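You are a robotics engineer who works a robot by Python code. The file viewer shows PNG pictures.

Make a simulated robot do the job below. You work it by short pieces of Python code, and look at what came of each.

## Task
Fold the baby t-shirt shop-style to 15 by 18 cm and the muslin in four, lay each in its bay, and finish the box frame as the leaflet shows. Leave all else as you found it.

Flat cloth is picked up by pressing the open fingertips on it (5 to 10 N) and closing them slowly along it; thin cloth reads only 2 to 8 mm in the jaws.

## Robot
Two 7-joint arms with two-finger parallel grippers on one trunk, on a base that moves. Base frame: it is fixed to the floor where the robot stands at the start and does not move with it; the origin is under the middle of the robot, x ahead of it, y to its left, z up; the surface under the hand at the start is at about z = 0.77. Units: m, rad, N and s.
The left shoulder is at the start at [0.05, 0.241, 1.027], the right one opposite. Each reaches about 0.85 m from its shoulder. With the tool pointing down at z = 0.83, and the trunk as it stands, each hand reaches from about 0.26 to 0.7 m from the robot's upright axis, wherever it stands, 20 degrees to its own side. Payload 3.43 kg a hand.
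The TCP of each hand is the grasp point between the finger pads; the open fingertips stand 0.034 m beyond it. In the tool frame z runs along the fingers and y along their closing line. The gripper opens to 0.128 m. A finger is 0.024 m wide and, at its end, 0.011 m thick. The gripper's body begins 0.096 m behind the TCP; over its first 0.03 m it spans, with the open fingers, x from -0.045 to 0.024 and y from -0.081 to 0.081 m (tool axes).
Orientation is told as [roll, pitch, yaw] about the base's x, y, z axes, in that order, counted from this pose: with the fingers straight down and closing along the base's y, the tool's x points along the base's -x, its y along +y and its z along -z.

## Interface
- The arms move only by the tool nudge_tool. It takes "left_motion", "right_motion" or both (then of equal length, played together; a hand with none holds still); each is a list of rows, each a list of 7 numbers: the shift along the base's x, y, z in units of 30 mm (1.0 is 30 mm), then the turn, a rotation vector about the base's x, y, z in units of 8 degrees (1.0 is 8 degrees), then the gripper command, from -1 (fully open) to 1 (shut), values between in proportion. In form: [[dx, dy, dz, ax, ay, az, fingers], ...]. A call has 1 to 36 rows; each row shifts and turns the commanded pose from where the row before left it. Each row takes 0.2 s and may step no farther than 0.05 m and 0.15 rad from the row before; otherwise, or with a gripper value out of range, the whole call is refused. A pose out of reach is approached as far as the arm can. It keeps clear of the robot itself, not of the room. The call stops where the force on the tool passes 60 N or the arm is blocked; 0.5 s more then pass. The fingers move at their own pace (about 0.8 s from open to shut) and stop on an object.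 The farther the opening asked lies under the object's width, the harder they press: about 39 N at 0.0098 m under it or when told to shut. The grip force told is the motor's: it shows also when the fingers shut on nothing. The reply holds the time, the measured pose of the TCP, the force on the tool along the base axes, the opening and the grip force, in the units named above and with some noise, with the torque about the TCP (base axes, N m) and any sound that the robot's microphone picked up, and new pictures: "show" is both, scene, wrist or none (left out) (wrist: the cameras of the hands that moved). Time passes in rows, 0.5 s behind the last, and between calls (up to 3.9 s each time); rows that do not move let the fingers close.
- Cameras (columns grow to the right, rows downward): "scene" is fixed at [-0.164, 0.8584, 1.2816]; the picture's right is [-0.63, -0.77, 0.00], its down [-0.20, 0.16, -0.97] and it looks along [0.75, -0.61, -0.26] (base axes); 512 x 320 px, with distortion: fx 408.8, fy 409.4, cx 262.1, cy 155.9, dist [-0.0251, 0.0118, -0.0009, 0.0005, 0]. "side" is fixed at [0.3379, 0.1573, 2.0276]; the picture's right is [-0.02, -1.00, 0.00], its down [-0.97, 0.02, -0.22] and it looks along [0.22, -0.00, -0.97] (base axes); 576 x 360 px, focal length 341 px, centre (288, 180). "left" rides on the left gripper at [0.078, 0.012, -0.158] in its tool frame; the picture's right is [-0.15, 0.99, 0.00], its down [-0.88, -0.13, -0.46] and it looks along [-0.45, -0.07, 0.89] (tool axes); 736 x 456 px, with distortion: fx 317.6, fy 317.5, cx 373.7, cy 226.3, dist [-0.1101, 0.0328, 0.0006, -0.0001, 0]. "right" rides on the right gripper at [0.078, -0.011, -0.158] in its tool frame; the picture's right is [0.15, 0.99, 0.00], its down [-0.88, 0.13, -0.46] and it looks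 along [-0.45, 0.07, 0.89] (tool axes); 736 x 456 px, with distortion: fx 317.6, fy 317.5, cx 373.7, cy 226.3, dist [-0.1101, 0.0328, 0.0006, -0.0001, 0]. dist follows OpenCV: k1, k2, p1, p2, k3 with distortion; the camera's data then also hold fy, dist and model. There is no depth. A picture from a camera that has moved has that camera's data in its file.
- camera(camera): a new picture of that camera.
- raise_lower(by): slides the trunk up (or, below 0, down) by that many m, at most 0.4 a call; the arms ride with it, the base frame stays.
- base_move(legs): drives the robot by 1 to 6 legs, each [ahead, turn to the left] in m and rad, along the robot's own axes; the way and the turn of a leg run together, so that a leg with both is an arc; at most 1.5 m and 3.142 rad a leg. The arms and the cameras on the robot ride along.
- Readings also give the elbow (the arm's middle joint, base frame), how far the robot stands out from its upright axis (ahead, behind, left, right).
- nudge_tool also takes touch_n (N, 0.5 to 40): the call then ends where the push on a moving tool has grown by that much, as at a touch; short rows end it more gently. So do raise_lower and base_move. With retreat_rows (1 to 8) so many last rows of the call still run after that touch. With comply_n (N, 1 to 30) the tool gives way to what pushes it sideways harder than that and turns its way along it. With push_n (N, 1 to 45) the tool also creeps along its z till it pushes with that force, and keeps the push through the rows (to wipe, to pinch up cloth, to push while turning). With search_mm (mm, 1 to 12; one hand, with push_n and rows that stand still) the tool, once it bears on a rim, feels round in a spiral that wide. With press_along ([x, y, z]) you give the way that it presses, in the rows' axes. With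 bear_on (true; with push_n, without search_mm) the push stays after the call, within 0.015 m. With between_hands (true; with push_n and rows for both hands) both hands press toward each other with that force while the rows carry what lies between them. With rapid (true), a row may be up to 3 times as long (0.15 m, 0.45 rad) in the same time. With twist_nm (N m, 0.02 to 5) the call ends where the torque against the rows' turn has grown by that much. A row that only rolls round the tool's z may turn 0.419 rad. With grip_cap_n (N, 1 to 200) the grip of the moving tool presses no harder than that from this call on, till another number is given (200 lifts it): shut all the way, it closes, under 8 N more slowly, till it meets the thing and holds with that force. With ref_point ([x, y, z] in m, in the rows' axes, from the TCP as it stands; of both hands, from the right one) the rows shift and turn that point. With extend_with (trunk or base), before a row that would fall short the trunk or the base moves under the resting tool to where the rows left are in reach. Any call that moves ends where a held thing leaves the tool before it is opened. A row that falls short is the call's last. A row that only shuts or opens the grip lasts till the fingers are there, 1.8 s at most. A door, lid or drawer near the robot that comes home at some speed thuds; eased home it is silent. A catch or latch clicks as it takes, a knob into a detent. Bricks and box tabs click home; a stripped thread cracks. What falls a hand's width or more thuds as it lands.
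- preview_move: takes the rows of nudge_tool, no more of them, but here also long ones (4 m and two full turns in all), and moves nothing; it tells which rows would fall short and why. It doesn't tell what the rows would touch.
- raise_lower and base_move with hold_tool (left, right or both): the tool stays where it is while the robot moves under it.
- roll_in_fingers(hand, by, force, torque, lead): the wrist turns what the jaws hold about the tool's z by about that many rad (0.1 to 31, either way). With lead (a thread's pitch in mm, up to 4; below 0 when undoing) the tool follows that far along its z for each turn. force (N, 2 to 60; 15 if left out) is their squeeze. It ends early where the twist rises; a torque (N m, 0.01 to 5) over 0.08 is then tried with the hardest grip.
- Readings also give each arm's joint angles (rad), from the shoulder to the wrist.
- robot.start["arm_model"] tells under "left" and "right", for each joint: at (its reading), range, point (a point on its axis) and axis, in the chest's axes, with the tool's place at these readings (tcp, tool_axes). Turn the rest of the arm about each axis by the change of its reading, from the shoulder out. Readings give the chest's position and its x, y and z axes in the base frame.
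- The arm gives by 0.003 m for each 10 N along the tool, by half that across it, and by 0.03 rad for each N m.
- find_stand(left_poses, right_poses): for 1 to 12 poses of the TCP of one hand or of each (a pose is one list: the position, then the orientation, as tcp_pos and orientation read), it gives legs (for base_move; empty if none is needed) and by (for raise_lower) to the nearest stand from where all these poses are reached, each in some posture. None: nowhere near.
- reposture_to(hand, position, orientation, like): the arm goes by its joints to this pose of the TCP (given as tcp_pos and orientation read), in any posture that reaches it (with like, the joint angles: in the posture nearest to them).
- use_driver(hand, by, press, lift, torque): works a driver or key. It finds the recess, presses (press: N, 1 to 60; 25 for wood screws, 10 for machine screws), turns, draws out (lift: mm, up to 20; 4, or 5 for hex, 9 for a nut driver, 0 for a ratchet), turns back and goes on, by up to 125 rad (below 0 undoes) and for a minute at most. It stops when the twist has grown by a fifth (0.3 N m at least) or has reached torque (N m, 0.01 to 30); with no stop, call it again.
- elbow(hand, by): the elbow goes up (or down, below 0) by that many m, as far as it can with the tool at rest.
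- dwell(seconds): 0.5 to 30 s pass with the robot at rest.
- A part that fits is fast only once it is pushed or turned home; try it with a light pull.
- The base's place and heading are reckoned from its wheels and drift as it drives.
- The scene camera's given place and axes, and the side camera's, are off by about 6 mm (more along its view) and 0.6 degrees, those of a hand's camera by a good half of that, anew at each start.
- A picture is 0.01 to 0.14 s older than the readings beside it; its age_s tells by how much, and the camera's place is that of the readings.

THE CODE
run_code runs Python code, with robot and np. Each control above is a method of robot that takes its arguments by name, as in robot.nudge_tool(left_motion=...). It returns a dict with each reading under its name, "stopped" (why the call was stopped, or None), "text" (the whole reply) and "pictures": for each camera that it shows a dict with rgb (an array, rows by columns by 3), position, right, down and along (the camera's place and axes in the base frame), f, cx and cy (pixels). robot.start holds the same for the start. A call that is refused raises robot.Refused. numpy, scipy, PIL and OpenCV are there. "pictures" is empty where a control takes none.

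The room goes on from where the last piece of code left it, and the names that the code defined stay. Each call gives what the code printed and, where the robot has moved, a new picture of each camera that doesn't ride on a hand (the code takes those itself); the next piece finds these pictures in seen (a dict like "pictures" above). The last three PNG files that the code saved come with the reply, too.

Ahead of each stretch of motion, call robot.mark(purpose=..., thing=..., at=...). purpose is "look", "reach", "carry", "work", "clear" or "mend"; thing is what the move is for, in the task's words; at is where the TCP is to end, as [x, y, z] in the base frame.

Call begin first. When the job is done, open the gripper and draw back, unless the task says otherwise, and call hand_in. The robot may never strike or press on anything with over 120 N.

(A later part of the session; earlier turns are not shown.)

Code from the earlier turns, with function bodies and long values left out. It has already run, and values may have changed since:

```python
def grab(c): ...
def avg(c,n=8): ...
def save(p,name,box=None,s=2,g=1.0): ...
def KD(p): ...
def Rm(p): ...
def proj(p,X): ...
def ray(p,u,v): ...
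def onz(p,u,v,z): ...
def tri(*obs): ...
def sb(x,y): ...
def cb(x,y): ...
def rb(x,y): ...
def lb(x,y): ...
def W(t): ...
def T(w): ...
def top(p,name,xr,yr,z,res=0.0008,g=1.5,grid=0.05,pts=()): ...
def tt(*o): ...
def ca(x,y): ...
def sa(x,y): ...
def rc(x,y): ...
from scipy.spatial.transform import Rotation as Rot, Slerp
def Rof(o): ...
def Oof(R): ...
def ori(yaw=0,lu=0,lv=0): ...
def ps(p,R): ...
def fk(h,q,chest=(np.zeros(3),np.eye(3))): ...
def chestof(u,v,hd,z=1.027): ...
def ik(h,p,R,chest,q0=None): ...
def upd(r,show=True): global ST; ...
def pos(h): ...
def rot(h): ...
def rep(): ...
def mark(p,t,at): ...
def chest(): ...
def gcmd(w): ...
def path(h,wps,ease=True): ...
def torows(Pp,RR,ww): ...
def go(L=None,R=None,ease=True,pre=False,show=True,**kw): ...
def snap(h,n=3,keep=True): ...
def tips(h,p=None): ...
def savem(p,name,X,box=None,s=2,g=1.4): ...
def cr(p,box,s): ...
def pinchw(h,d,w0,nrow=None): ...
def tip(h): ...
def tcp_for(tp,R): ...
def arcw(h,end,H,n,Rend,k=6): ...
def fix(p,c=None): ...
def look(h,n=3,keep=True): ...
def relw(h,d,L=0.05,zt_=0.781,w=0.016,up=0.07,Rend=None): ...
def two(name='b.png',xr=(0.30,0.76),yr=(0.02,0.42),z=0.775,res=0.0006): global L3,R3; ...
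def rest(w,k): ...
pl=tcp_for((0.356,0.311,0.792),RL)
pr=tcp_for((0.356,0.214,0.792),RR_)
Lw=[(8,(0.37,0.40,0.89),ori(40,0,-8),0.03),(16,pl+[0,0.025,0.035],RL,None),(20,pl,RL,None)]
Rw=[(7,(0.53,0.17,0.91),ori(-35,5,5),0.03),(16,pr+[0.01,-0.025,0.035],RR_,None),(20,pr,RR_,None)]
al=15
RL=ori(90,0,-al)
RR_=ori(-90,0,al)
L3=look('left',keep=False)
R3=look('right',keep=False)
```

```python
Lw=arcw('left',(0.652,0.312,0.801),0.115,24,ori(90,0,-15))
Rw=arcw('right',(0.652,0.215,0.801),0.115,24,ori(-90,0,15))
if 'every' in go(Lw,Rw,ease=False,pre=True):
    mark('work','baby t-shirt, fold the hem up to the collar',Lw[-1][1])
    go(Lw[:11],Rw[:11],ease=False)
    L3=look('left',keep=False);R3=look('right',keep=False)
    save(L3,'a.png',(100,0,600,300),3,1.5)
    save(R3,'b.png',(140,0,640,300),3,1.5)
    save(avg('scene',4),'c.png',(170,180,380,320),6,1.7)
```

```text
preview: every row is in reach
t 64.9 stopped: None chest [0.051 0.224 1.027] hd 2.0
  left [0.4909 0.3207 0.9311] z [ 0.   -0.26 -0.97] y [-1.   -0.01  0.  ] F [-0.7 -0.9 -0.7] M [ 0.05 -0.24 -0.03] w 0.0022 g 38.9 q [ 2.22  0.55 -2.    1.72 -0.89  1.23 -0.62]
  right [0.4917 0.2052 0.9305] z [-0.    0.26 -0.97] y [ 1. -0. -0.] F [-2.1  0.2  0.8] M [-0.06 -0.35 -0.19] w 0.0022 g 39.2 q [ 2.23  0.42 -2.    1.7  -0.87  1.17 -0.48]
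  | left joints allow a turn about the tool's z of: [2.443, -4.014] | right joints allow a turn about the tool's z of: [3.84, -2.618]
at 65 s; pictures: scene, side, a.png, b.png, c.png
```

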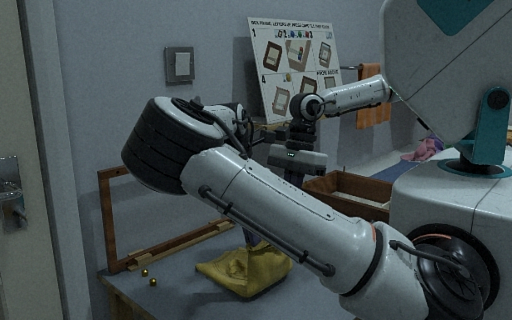

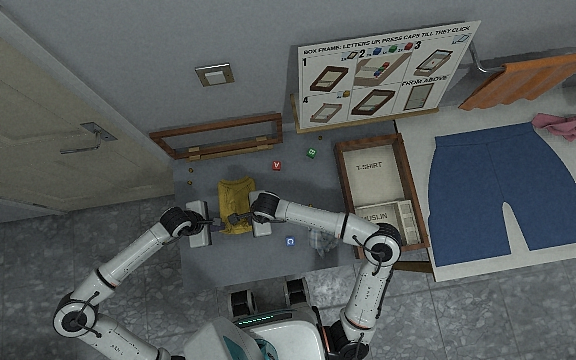

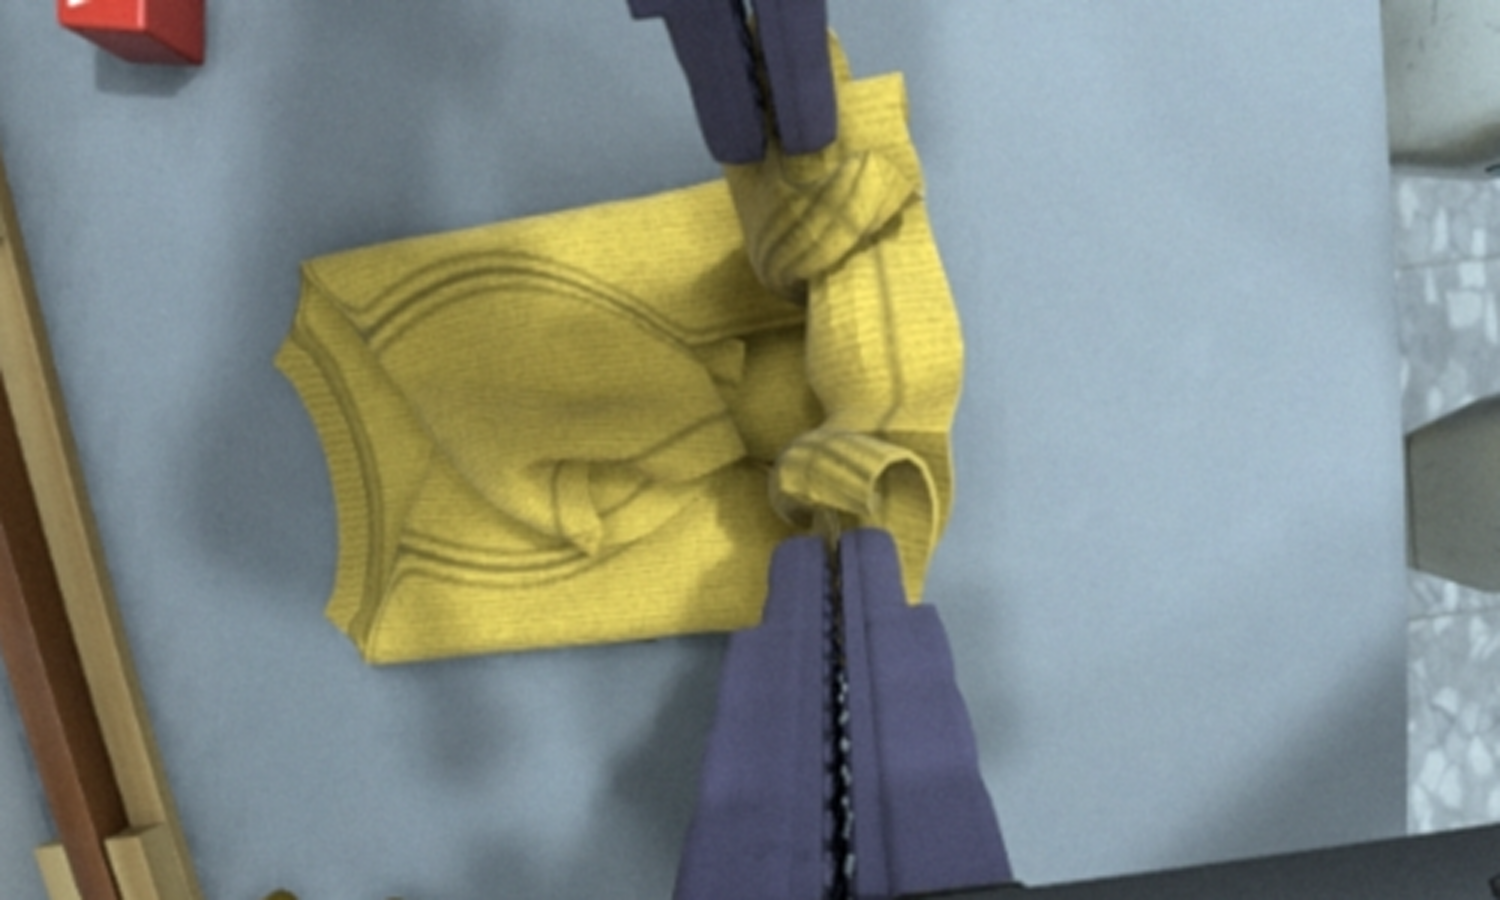

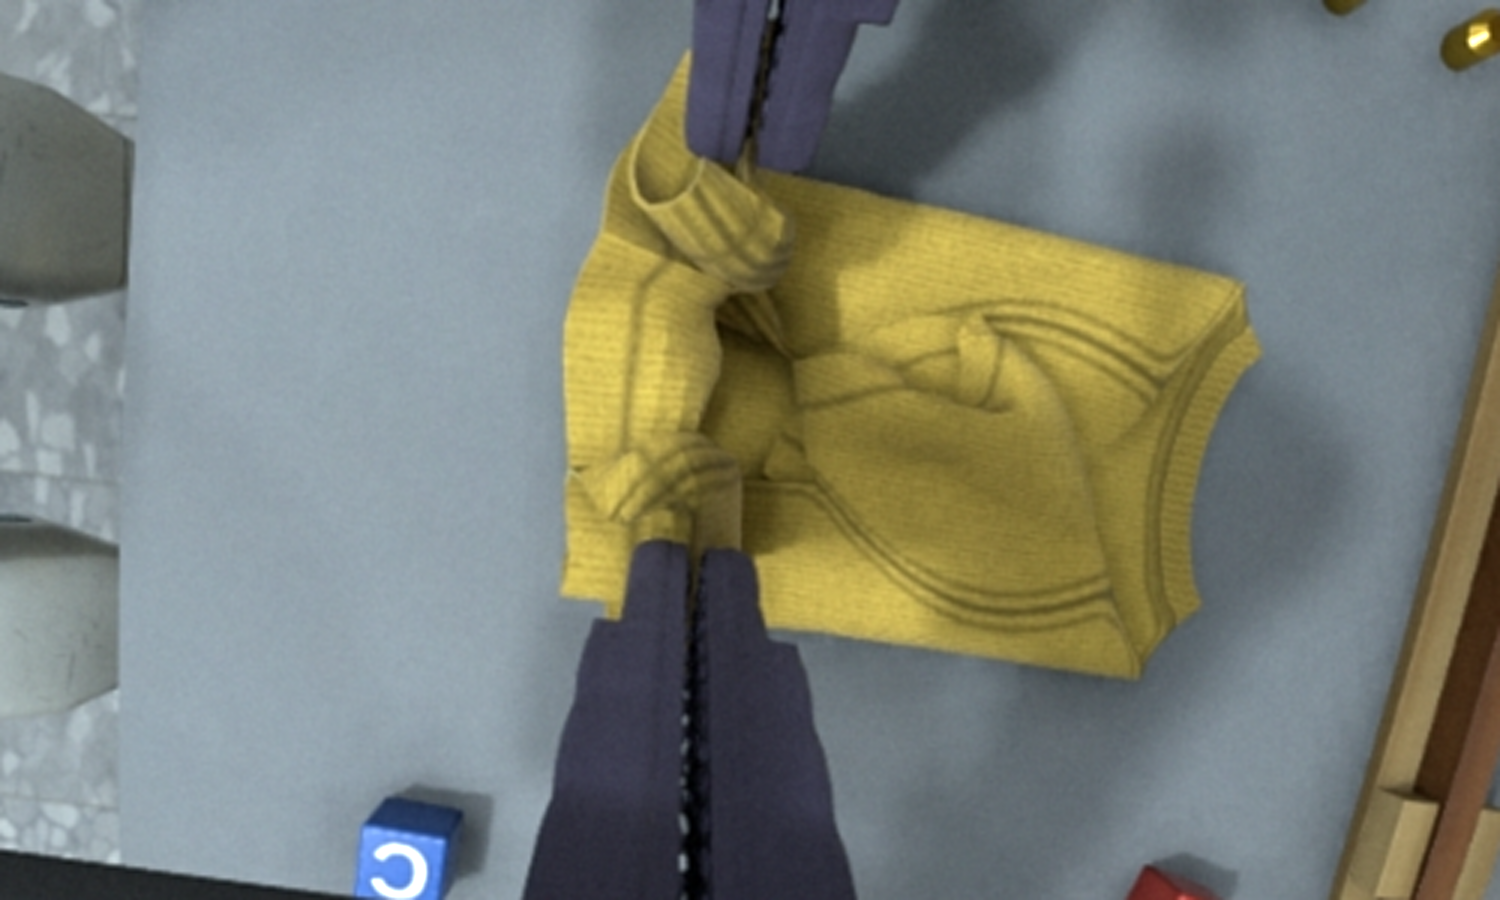

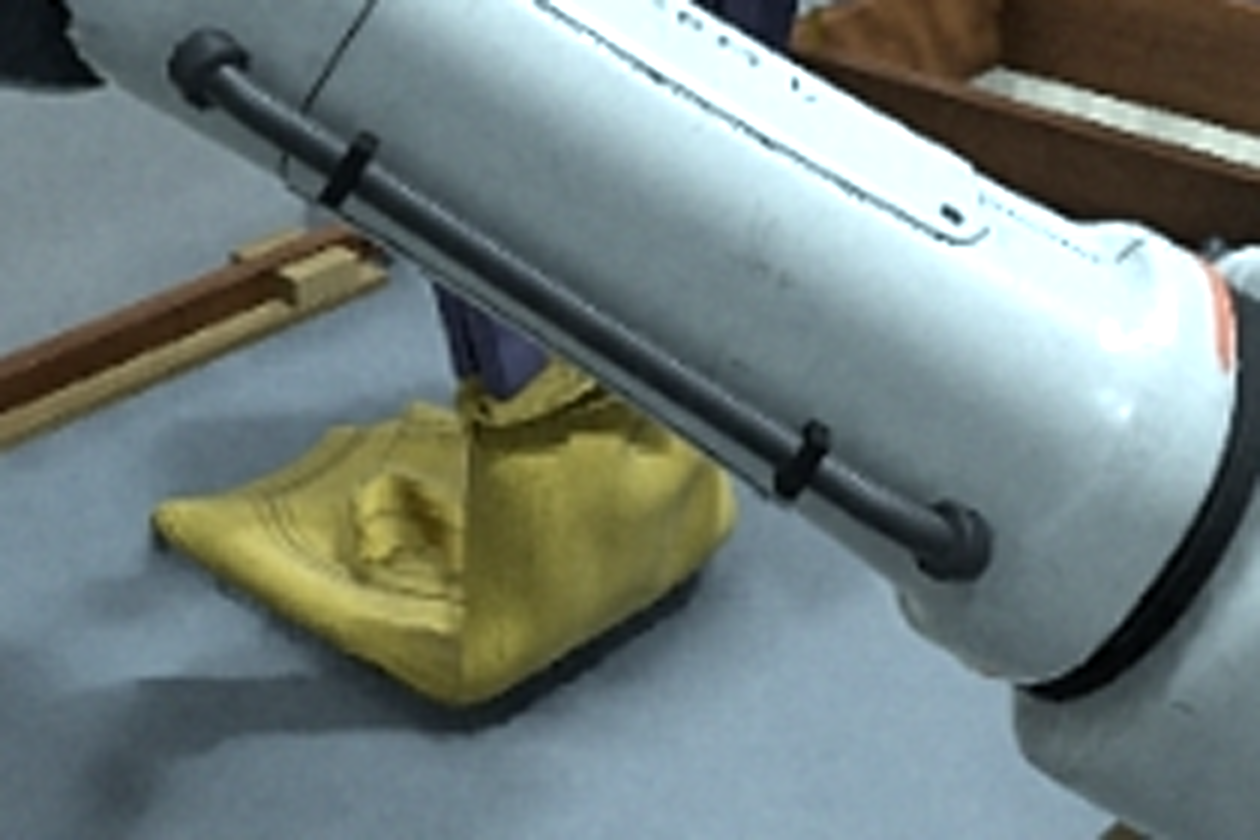

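```python
def retilt(w,h,Rend,k):
    out=[]; n=len(w)-k; sl=Slerp([0,1],Rot.from_matrix([rot(h),Rend]))
    for i,(a,b,c,d) in enumerate(w[k:]):
        tp=b+0.034*T(c[:,2])-np.array([0,0,0.003]); R=sl((i+1)/n).as_matrix(); out.append((i+1,tcp_for(tp,R),R,None))
    return out
for lu in(-20,-12,-6,0):
    a=retilt(Lw,'left',ori(90,lu,-15),11); b=retilt(Rw,'right',ori(-90,lu,15),11)
    print(lu)
    if 'every' in go(a,b,ease=False,pre=True): break
go(a,b,ease=False)
two('a.png',(0.46,0.74),(0.12,0.40),0.78,0.0004)
top(avg('side',8),'b.png',(0.40,0.76),(0.08,0.44),0.78,0.0004,grid=0.02)
save(avg('scene',4),'c.png',(170,200,330,320),8,1.7)
print(tip('left'),tip('right'))
```

```text
-20
preview: left hand would fall short: row 9, 10, 11, 12, 13 (row 9: the arm is stretched; short by 0.004 m and 0.0 rad; no clear posture reaches the last pose from here; it does with the base 0.1 m ahead and 0.0 to the left; it does with the tool turned by [0.087, -0.489, 0.14] rad about the base axes; with extend_with the robot looks for a place from which the rows are in reach)
right hand would fall short: row 10, 11, 12, 13 (row 10: joint 4 at its end (1 is at the shoulder); short by 0.016 m and 0.035 rad; no clear posture reaches the last pose from here; it does with the base 0.1 m ahead and 0.0 to the left; it does with the tool turned by [0.384, -0.297, -0.209] rad about the base axes; with extend_with the robot looks for a place from which the rows are in reach)
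-12
preview: left hand would fall short: row 12, 13 (row 12: the arm is stretched; short by 0.007 m and 0.017 rad; no clear posture reaches the last pose from here; it does with the base 0.1 m ahead and 0.0 to the left; it does with the tool turned by [0.035, -0.244, 0.07] rad about the base axes; with extend_with the robot looks for a place from which the rows are in reach)
right hand would fall short: row 13 (row 13: the arm is stretched; short by 0.008 m and 0.017 rad; no clear posture reaches the last pose from here; it does with the base 0.1 m ahead and 0.0 to the left; it does with the tool turned by [0.192, -0.14, -0.087] rad about the base axes; with extend_with the robot looks for a place from which the rows are in reach)
-6
preview: every row is in reach
t 68.2 stopped: None chest [0.052 0.224 1.026] hd 2.0
  left [0.6554 0.3203 0.8307] z [-0.1  -0.26 -0.96] y [-0.99  0.01  0.1 ] F [ 0.   0.9 -0.1] M [-0.23 -0.13  0.15] w 0.0022 g 39.5 q [ 1.74  0.09 -1.99  0.6  -0.86  1.48 -1.17]
  right [0.6558 0.2065 0.8301] z [-0.1   0.25 -0.96] y [ 0.99  0.01 -0.1 ] F [-1.7  0.1  1.7] M [-0.01 -0.32  0.04] w 0.0022 g 39.5 q [ 1.75  0.04 -2.    0.63 -0.85  1.44 -1.04]
  | left joints allow a turn about the tool's z of: [1.745, -4.189] | right joints allow a turn about the tool's z of: [4.189, -1.92]
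[0.65187827 0.31153276 0.79805162] [0.65231919 0.21514759 0.79740123]
at 68 s; pictures: scene, side, a.png, b.png, c.png
```

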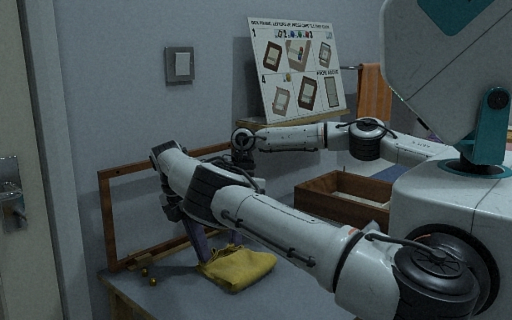

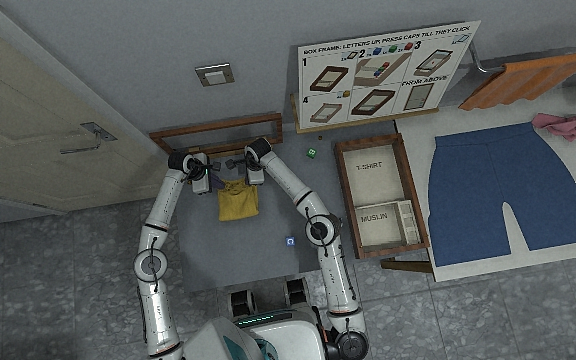

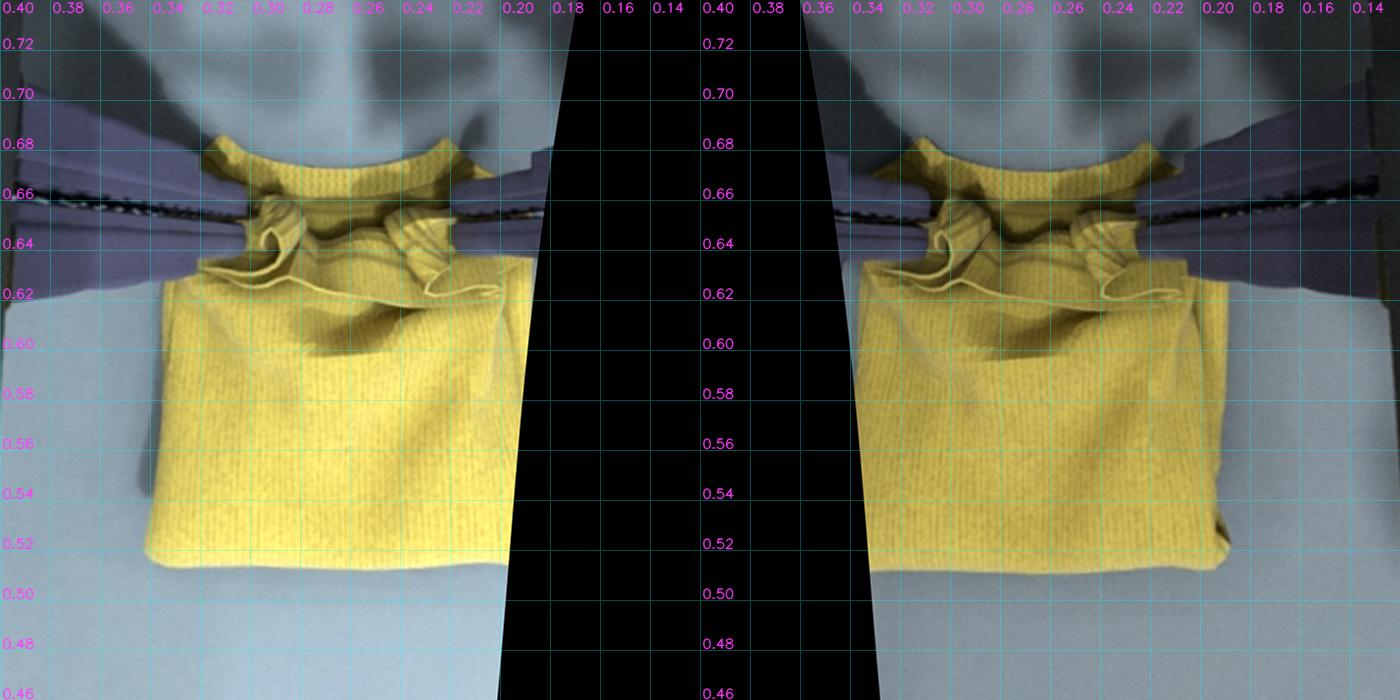

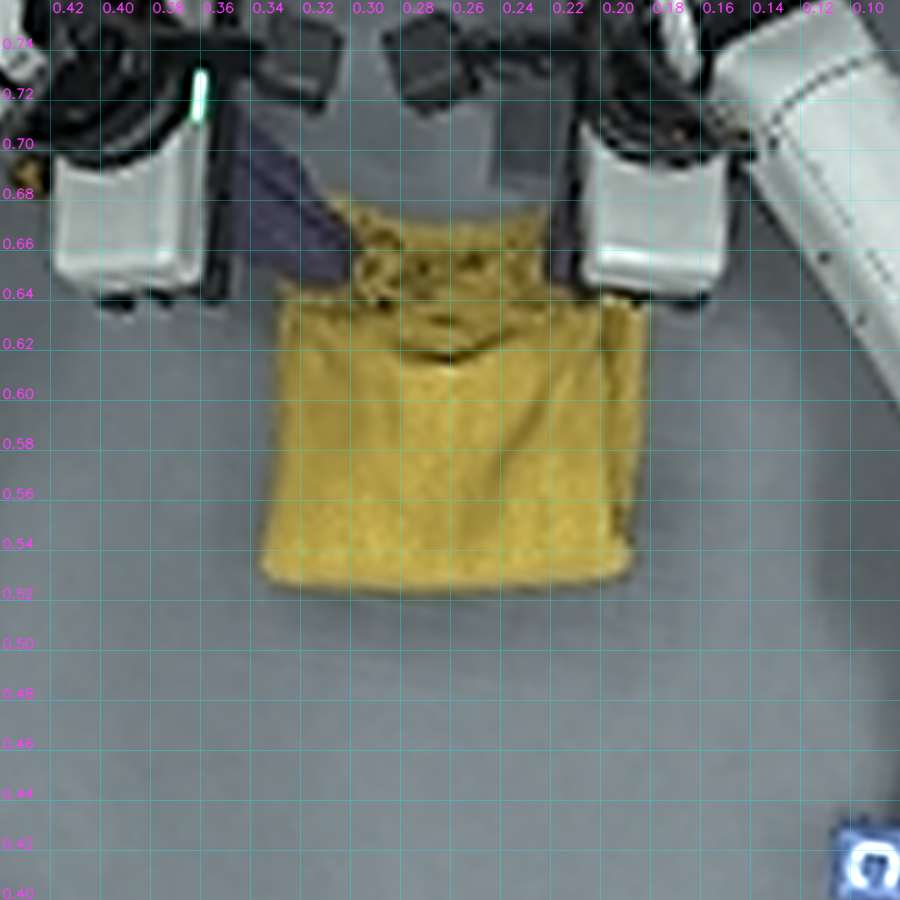

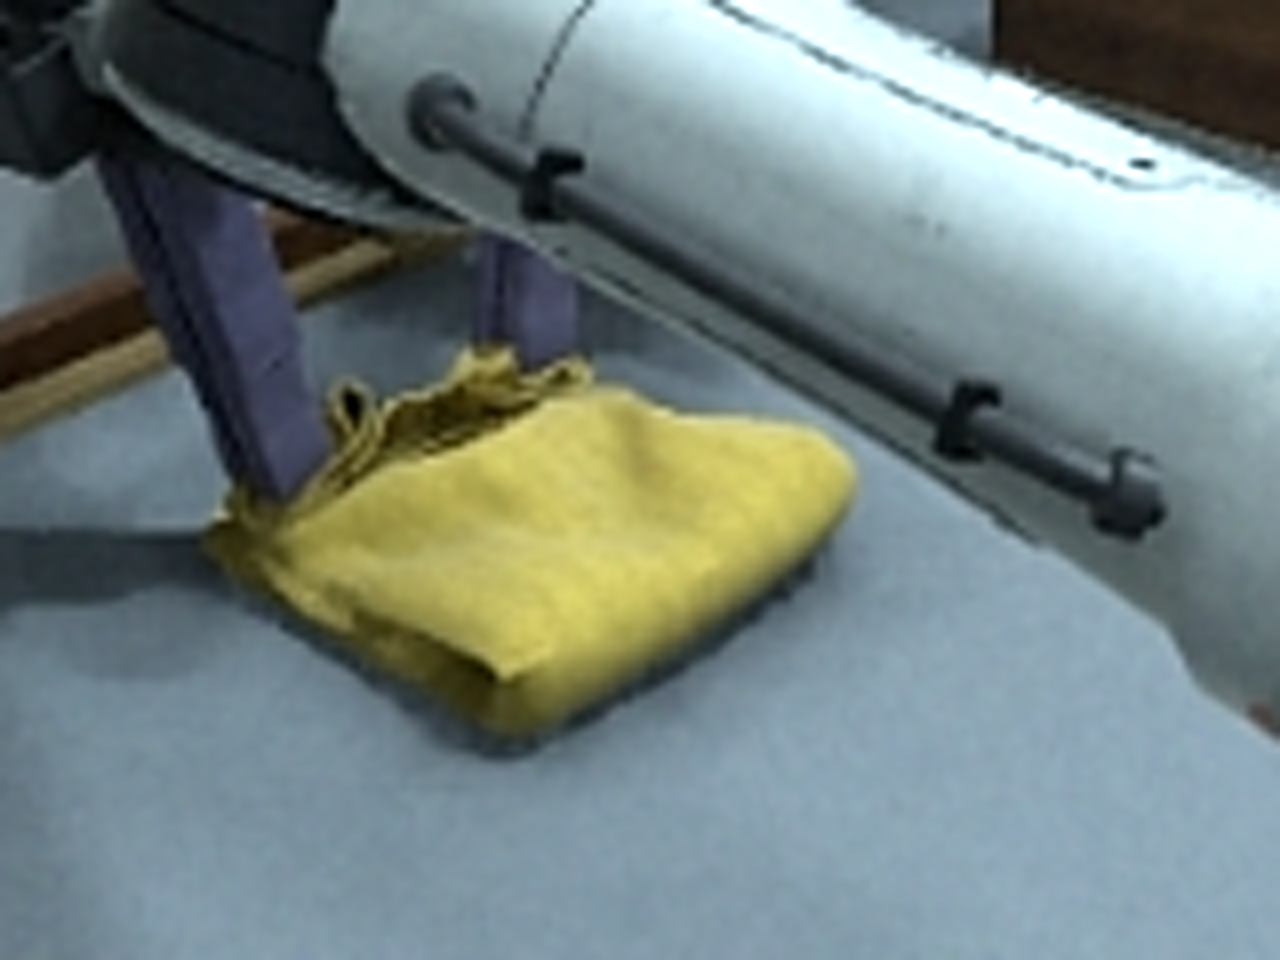

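```python
def tw(h,pts):
    """waypoints by fingertip: (row, tip position, R, opening)"""
    return [(k,tcp_for(p,R),R,w) for k,p,R,w in pts]
a,b=tip('left'),tip('right')
RL=ori(90,-14,-15); RR_=ori(-90,-14,15)
Lw=tw('left',[(3,a+[-0.010,0,0.006],ori(90,-9,-15),None),(7,a+[-0.022,0,0],RL,None)])
Rw=tw('right',[(3,b+[-0.010,0,0.006],ori(-90,-9,15),None),(7,b+[-0.022,0,0],RR_,None)])
if 'every' in go(Lw,Rw,pre=True):
    mark('work','baby t-shirt, set the fold to 18 cm',Lw[-1][1])
    go(Lw,Rw)
    two('a.png',(0.46,0.74),(0.12,0.40),0.79,0.0004)
    top(avg('side',8),'b.png',(0.40,0.76),(0.08,0.44),0.785,0.0004,grid=0.02)
    save(avg('scene',4),'c.png',(170,200,330,320),8,1.7)
```

```text
preview: every row is in reach
t 70.1 stopped: None chest [0.052 0.224 1.026] hd 2.0
  left [0.6387 0.3199 0.8297] z [-0.24 -0.26 -0.94] y [-0.97  0.03  0.24] F [-1.1 -1.8 -0.4] M [ 0.31 -0.34 -0.02] w 0.0022 g 38.8 q [ 1.66 -0.05 -1.98  0.27 -0.82  1.72 -1.28]
  right [0.639  0.2063 0.8294] z [-0.24  0.26 -0.93] y [ 0.97  0.04 -0.24] F [-1.  -0.9  2.1] M [ 0.09 -0.3  -0.01] w 0.0022 g 39.1 q [ 1.68 -0.08 -1.97  0.33 -0.8   1.66 -1.14]
  | left joints allow a turn about the tool's z of: [1.745, -4.363] | right joints allow a turn about the tool's z of: [4.189, -1.92]
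at 72 s; pictures: scene, side, a.png, b.png, c.png
```

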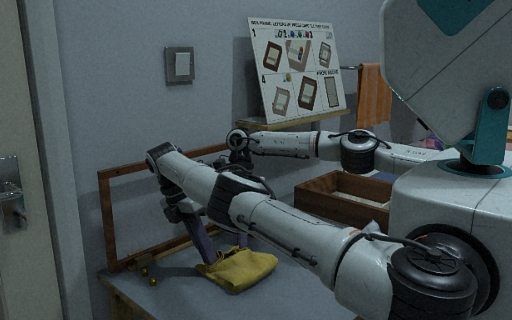

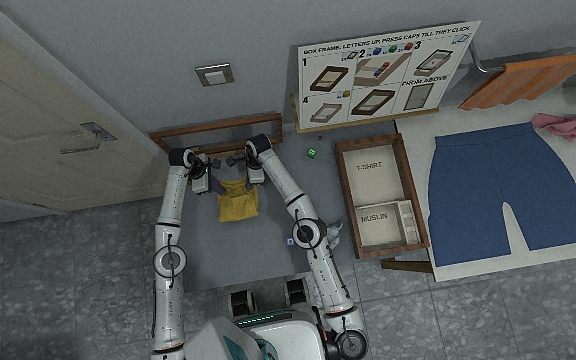

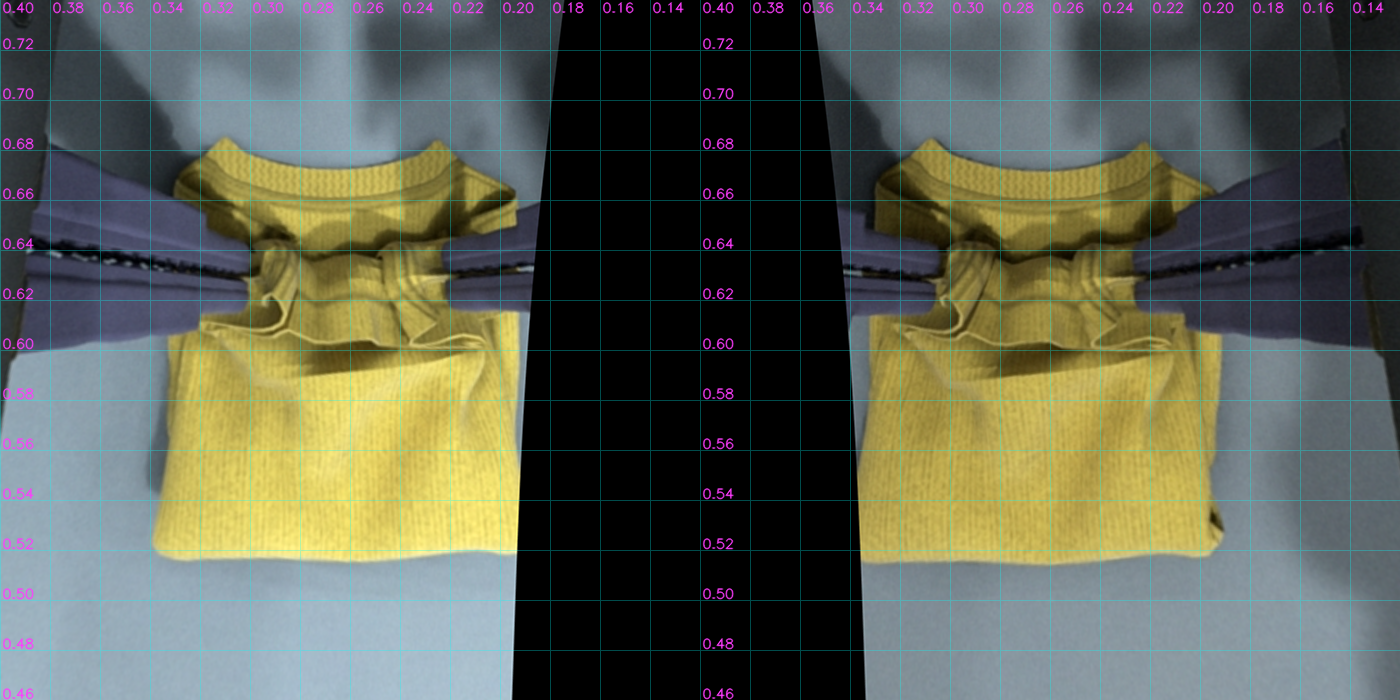

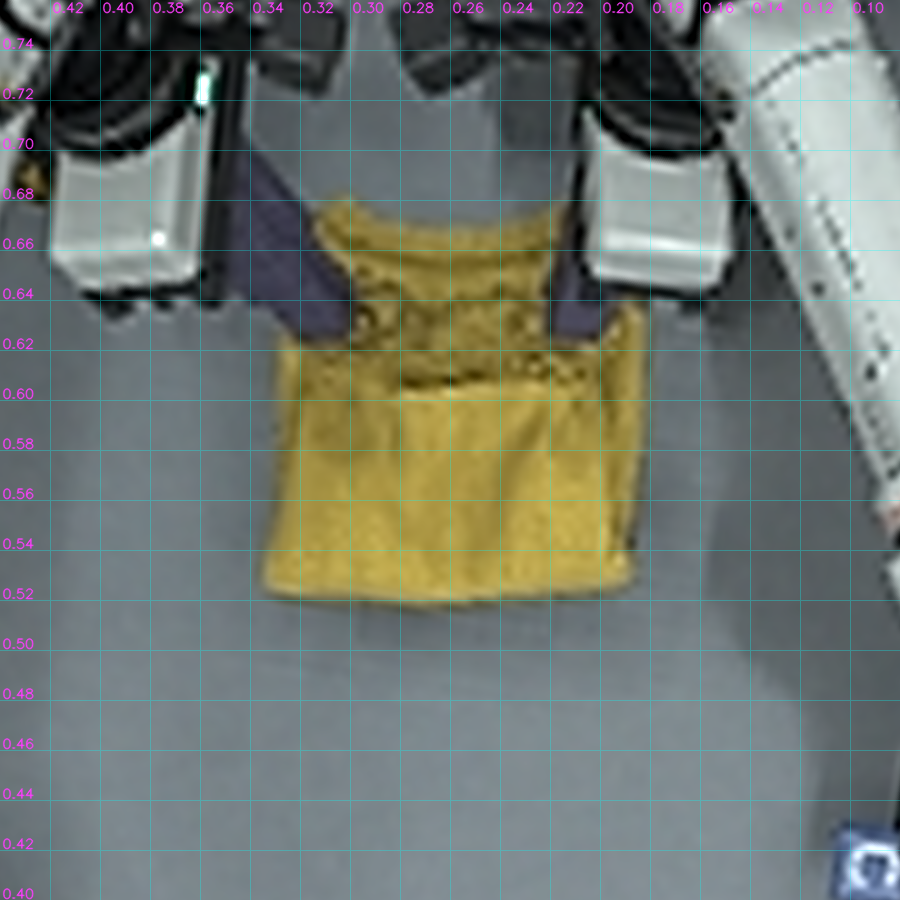

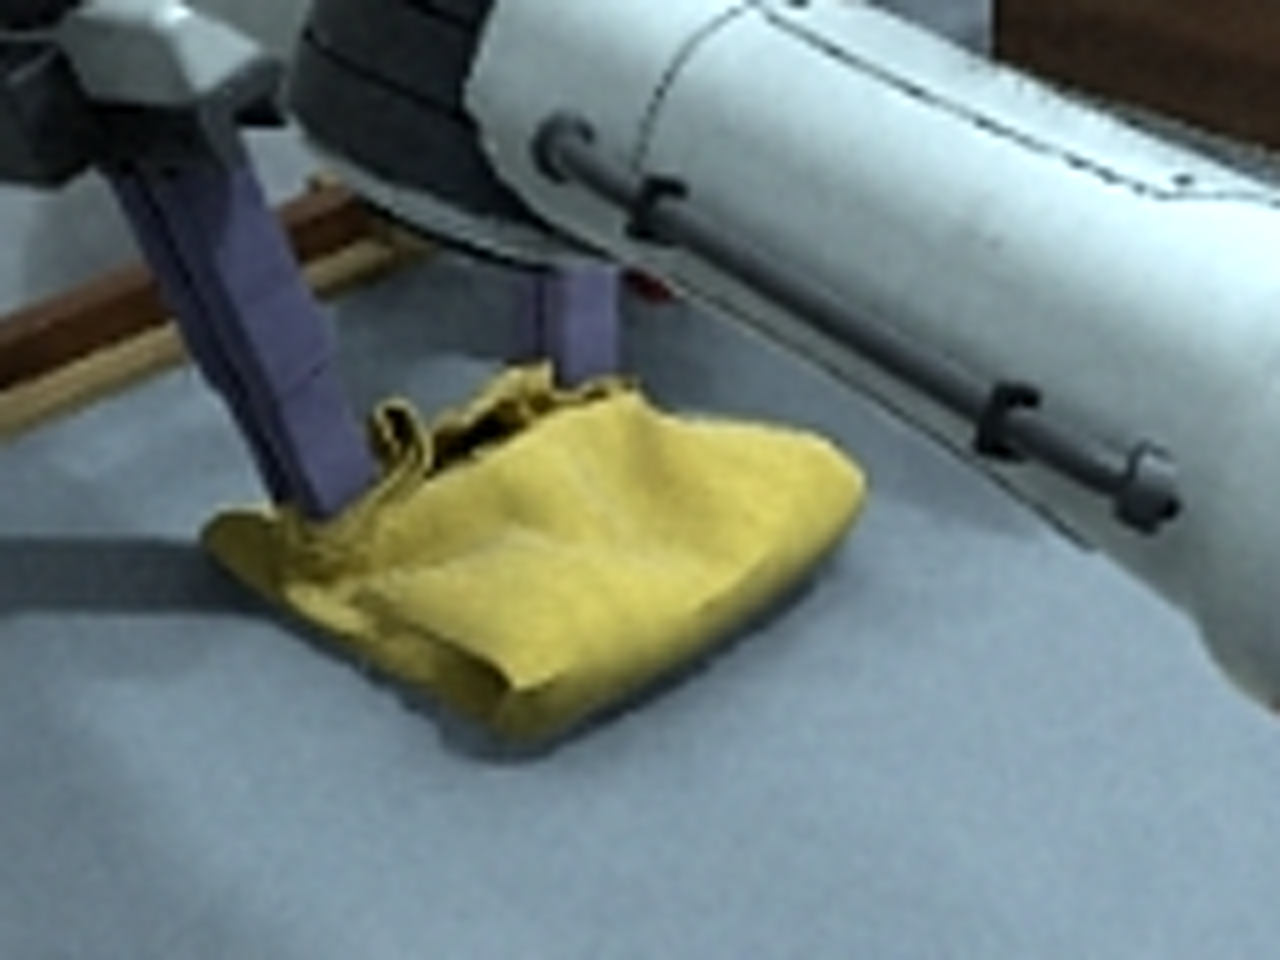

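```python
a,b=tip('left'),tip('right')
def rel2(a,s):
    o=lambda lu,l=15:ori(90*s,lu,-l*s)
    return [(1,a+[0,0,0.001],o(-14),0.014),(3,a+[0.003,0,0.002],o(-13),0.014),(8,a+[0.035,0,0.000],o(-3),0.014),(11,a+[0.055,0,0.001],o(3),0.014),(16,a+[0.05,0.03*s,0.09],o(8,10),0.04)]
Lw=tw('left',rel2(a,1)); Rw=tw('right',rel2(b,-1))
if 'every' in go(Lw,Rw,pre=True):
    mark('clear','baby t-shirt, hem',Lw[-1][1])
    go(Lw,Rw)
    two('a.png',(0.46,0.74),(0.12,0.40),0.785,0.0004)
    save(R3,'b.png',None,2,1.5)
    save(avg('scene',4),'c.png',(170,200,330,320),8,1.7)
```

```text
preview: every row is in reach
t 76.1 stopped: None chest [0.052 0.224 1.027] hd 2.0
  left [0.6759 0.3475 0.9216] z [ 0.14 -0.18 -0.97] y [-0.99 -0.01 -0.14] F [-1.1 -1.2 -1.6] M [ 0.23 -0.4  -0.01] w 0.0403 g 0.1 q [ 1.98  0.21 -2.04  0.87 -0.94  1.36 -1.06]
  right [0.6758 0.1792 0.9211] z [ 0.15  0.17 -0.97] y [ 0.99 -0.01  0.15] F [-1.6 -0.3  0.4] M [ 0.02 -0.07 -0.07] w 0.04 g 0.0 q [ 2.    0.16 -2.06  0.9  -0.94  1.32 -0.91]
  | left joints allow a turn about the tool's z of: [1.92, -4.189] | right joints allow a turn about the tool's z of: [4.014, -2.094]
at 76 s; pictures: scene, side, a.png, b.png, c.png
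```

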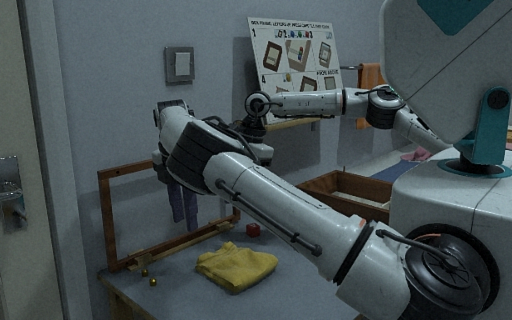

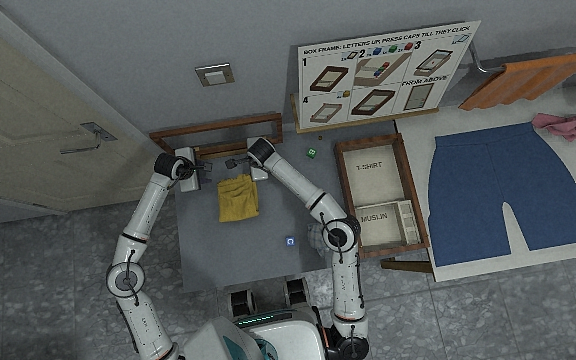

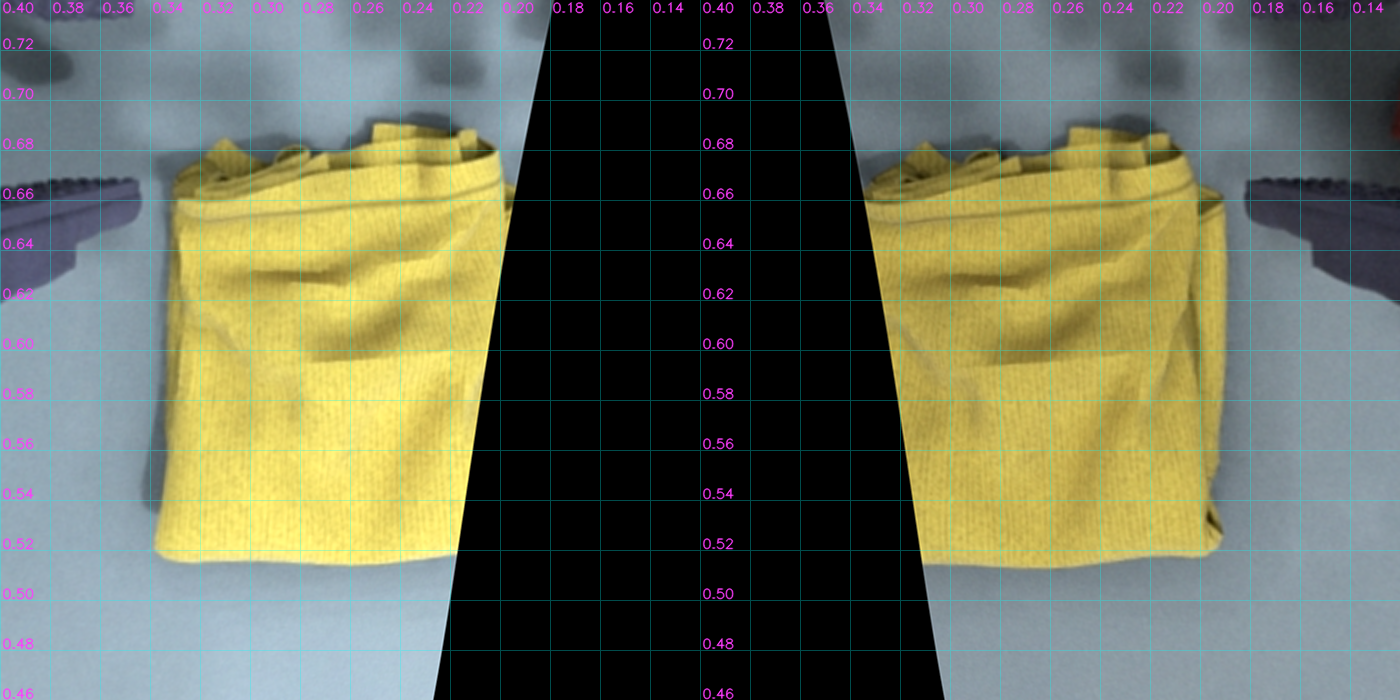

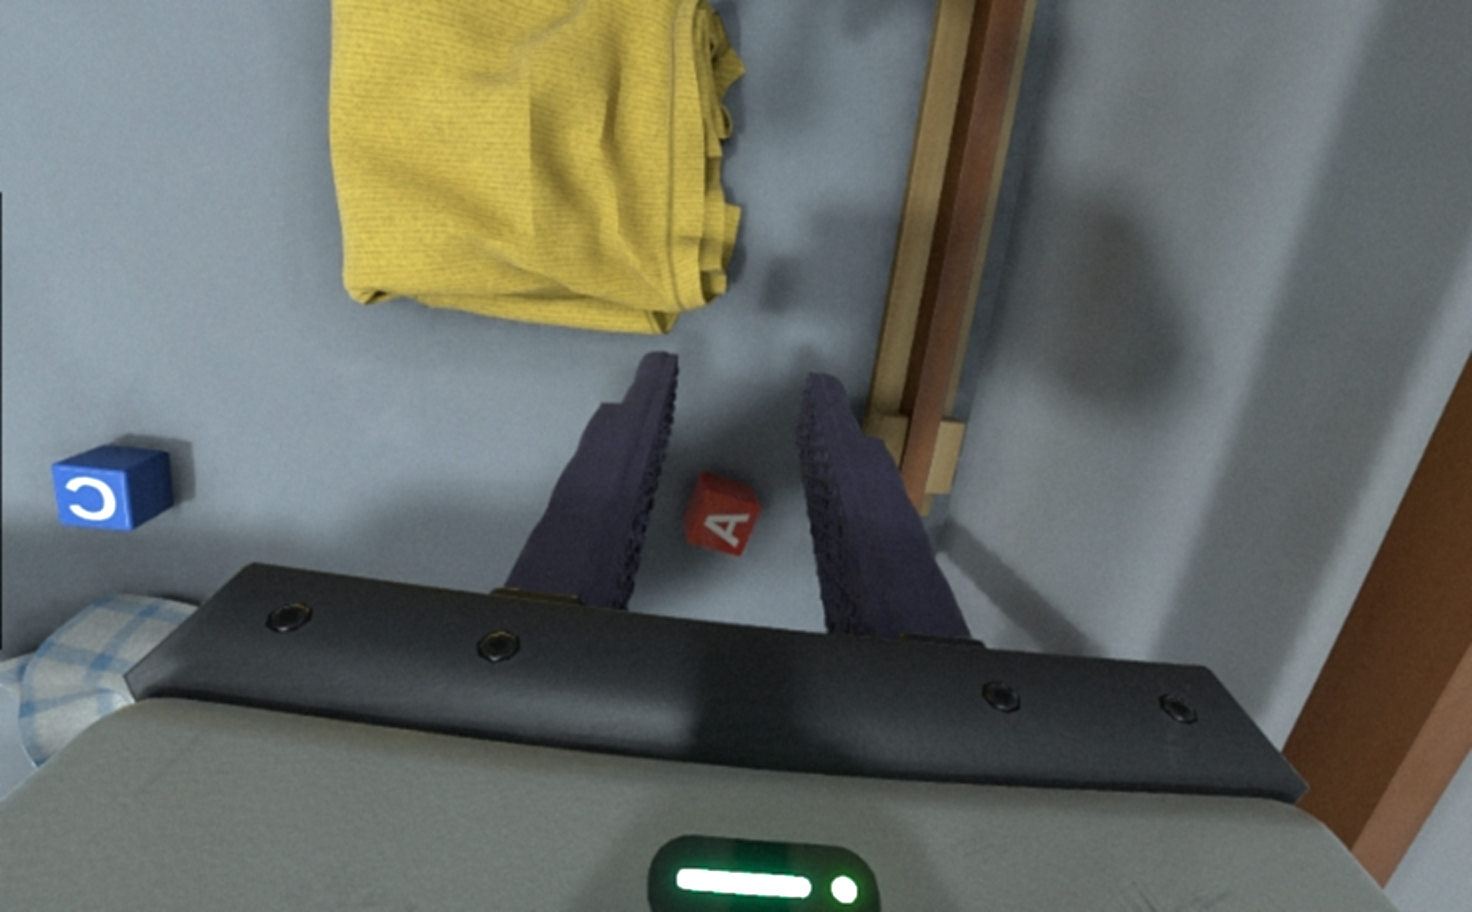

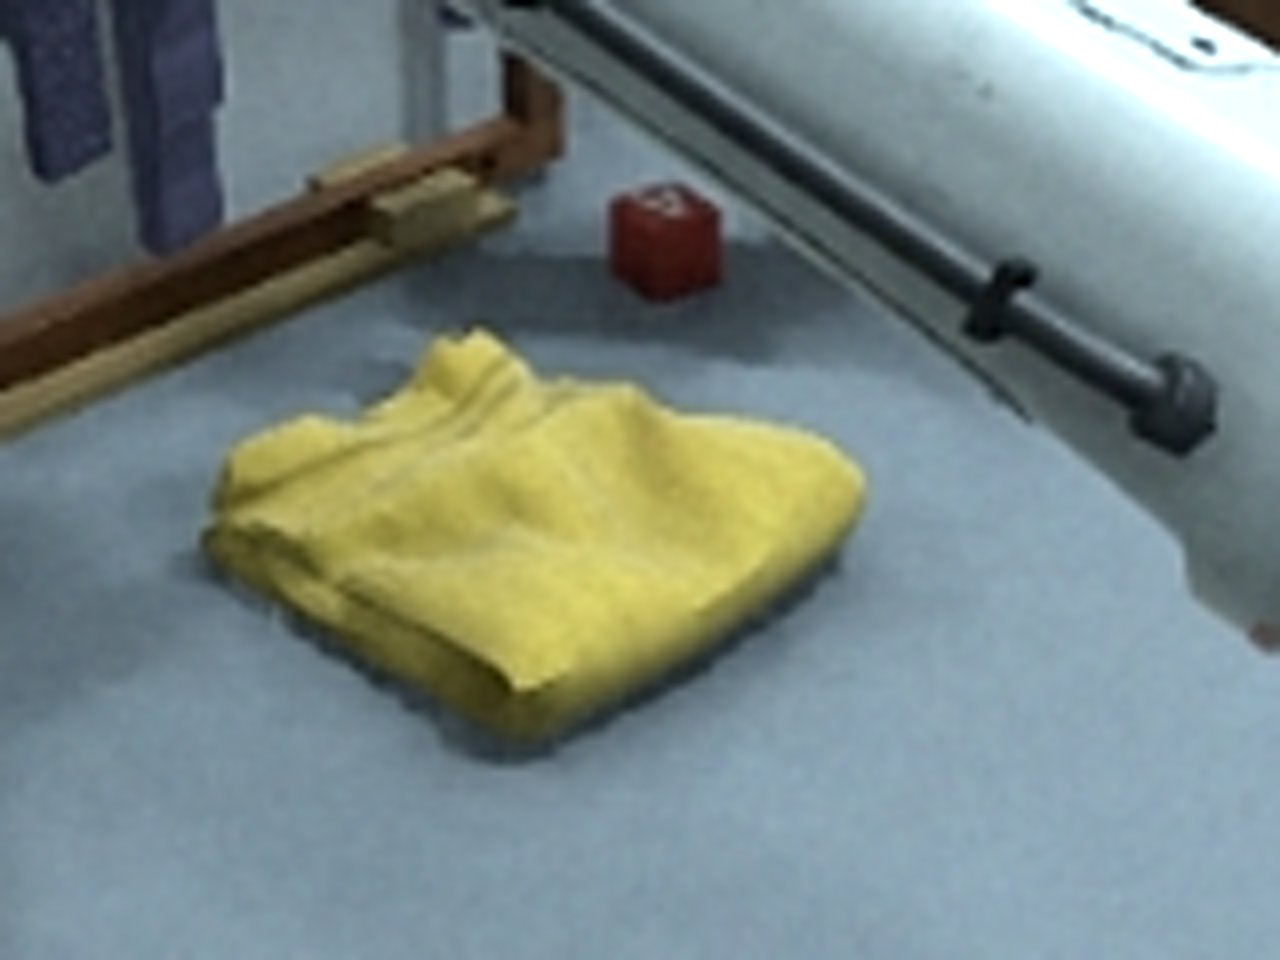

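```python
Rw=tw('right',[(7,(0.55,0.24,0.865),ori(-90,2,3),0.038),(12,(0.524,0.264,0.808),ori(-90),None),(16,(0.524,0.264,0.780),ori(-90),None)])
Lw=[(8,(0.58,0.46,0.95),ori(60,4,-6),None),(16,(0.47,0.50,0.96),ori(20),None)]
if 'every' in go(Lw,Rw,pre=True):
    mark('reach','baby t-shirt, middle of the fold',(0.524,0.264,0.808))
    go(Lw,Rw,show=False)
    go(None,[(4,None,None,None)],ease=False,push_n=7)
    R3=look('right',keep=False)
    save(R3,'a.png',(140,0,640,300),3,1.5)
    save(avg('scene',4),'c.png',(170,200,330,320),8,1.7)
```

```text
preview: every row is in reach
t 80.9 stopped: None chest [0.051 0.224 1.027] hd 2.0
  left [0.4698 0.4997 0.9595] z [ 0.01 -0.   -1.  ] y [-0.34  0.94 -0.  ] F [-1.  -1.9 -0.5] M [ 0.47 -0.39  0.07] w 0.0403 g 0.1 q [ 2.31  0.88 -1.99  1.79 -1.1   1.64 -2.  ]
  right [0.5247 0.264  0.813 ] z [-0.  0. -1.] y [1. 0. 0.] F [0.6 0.5 6.6] M [-0.2   0.21 -0.08] w 0.04 g 0.0 q [ 2.02 -0.   -2.13  1.36 -0.96  1.18 -0.43]
  | right joints allow a turn about the tool's z of: [2.443, -2.618]
at 81 s; pictures: scene, side, a.png, c.png
```

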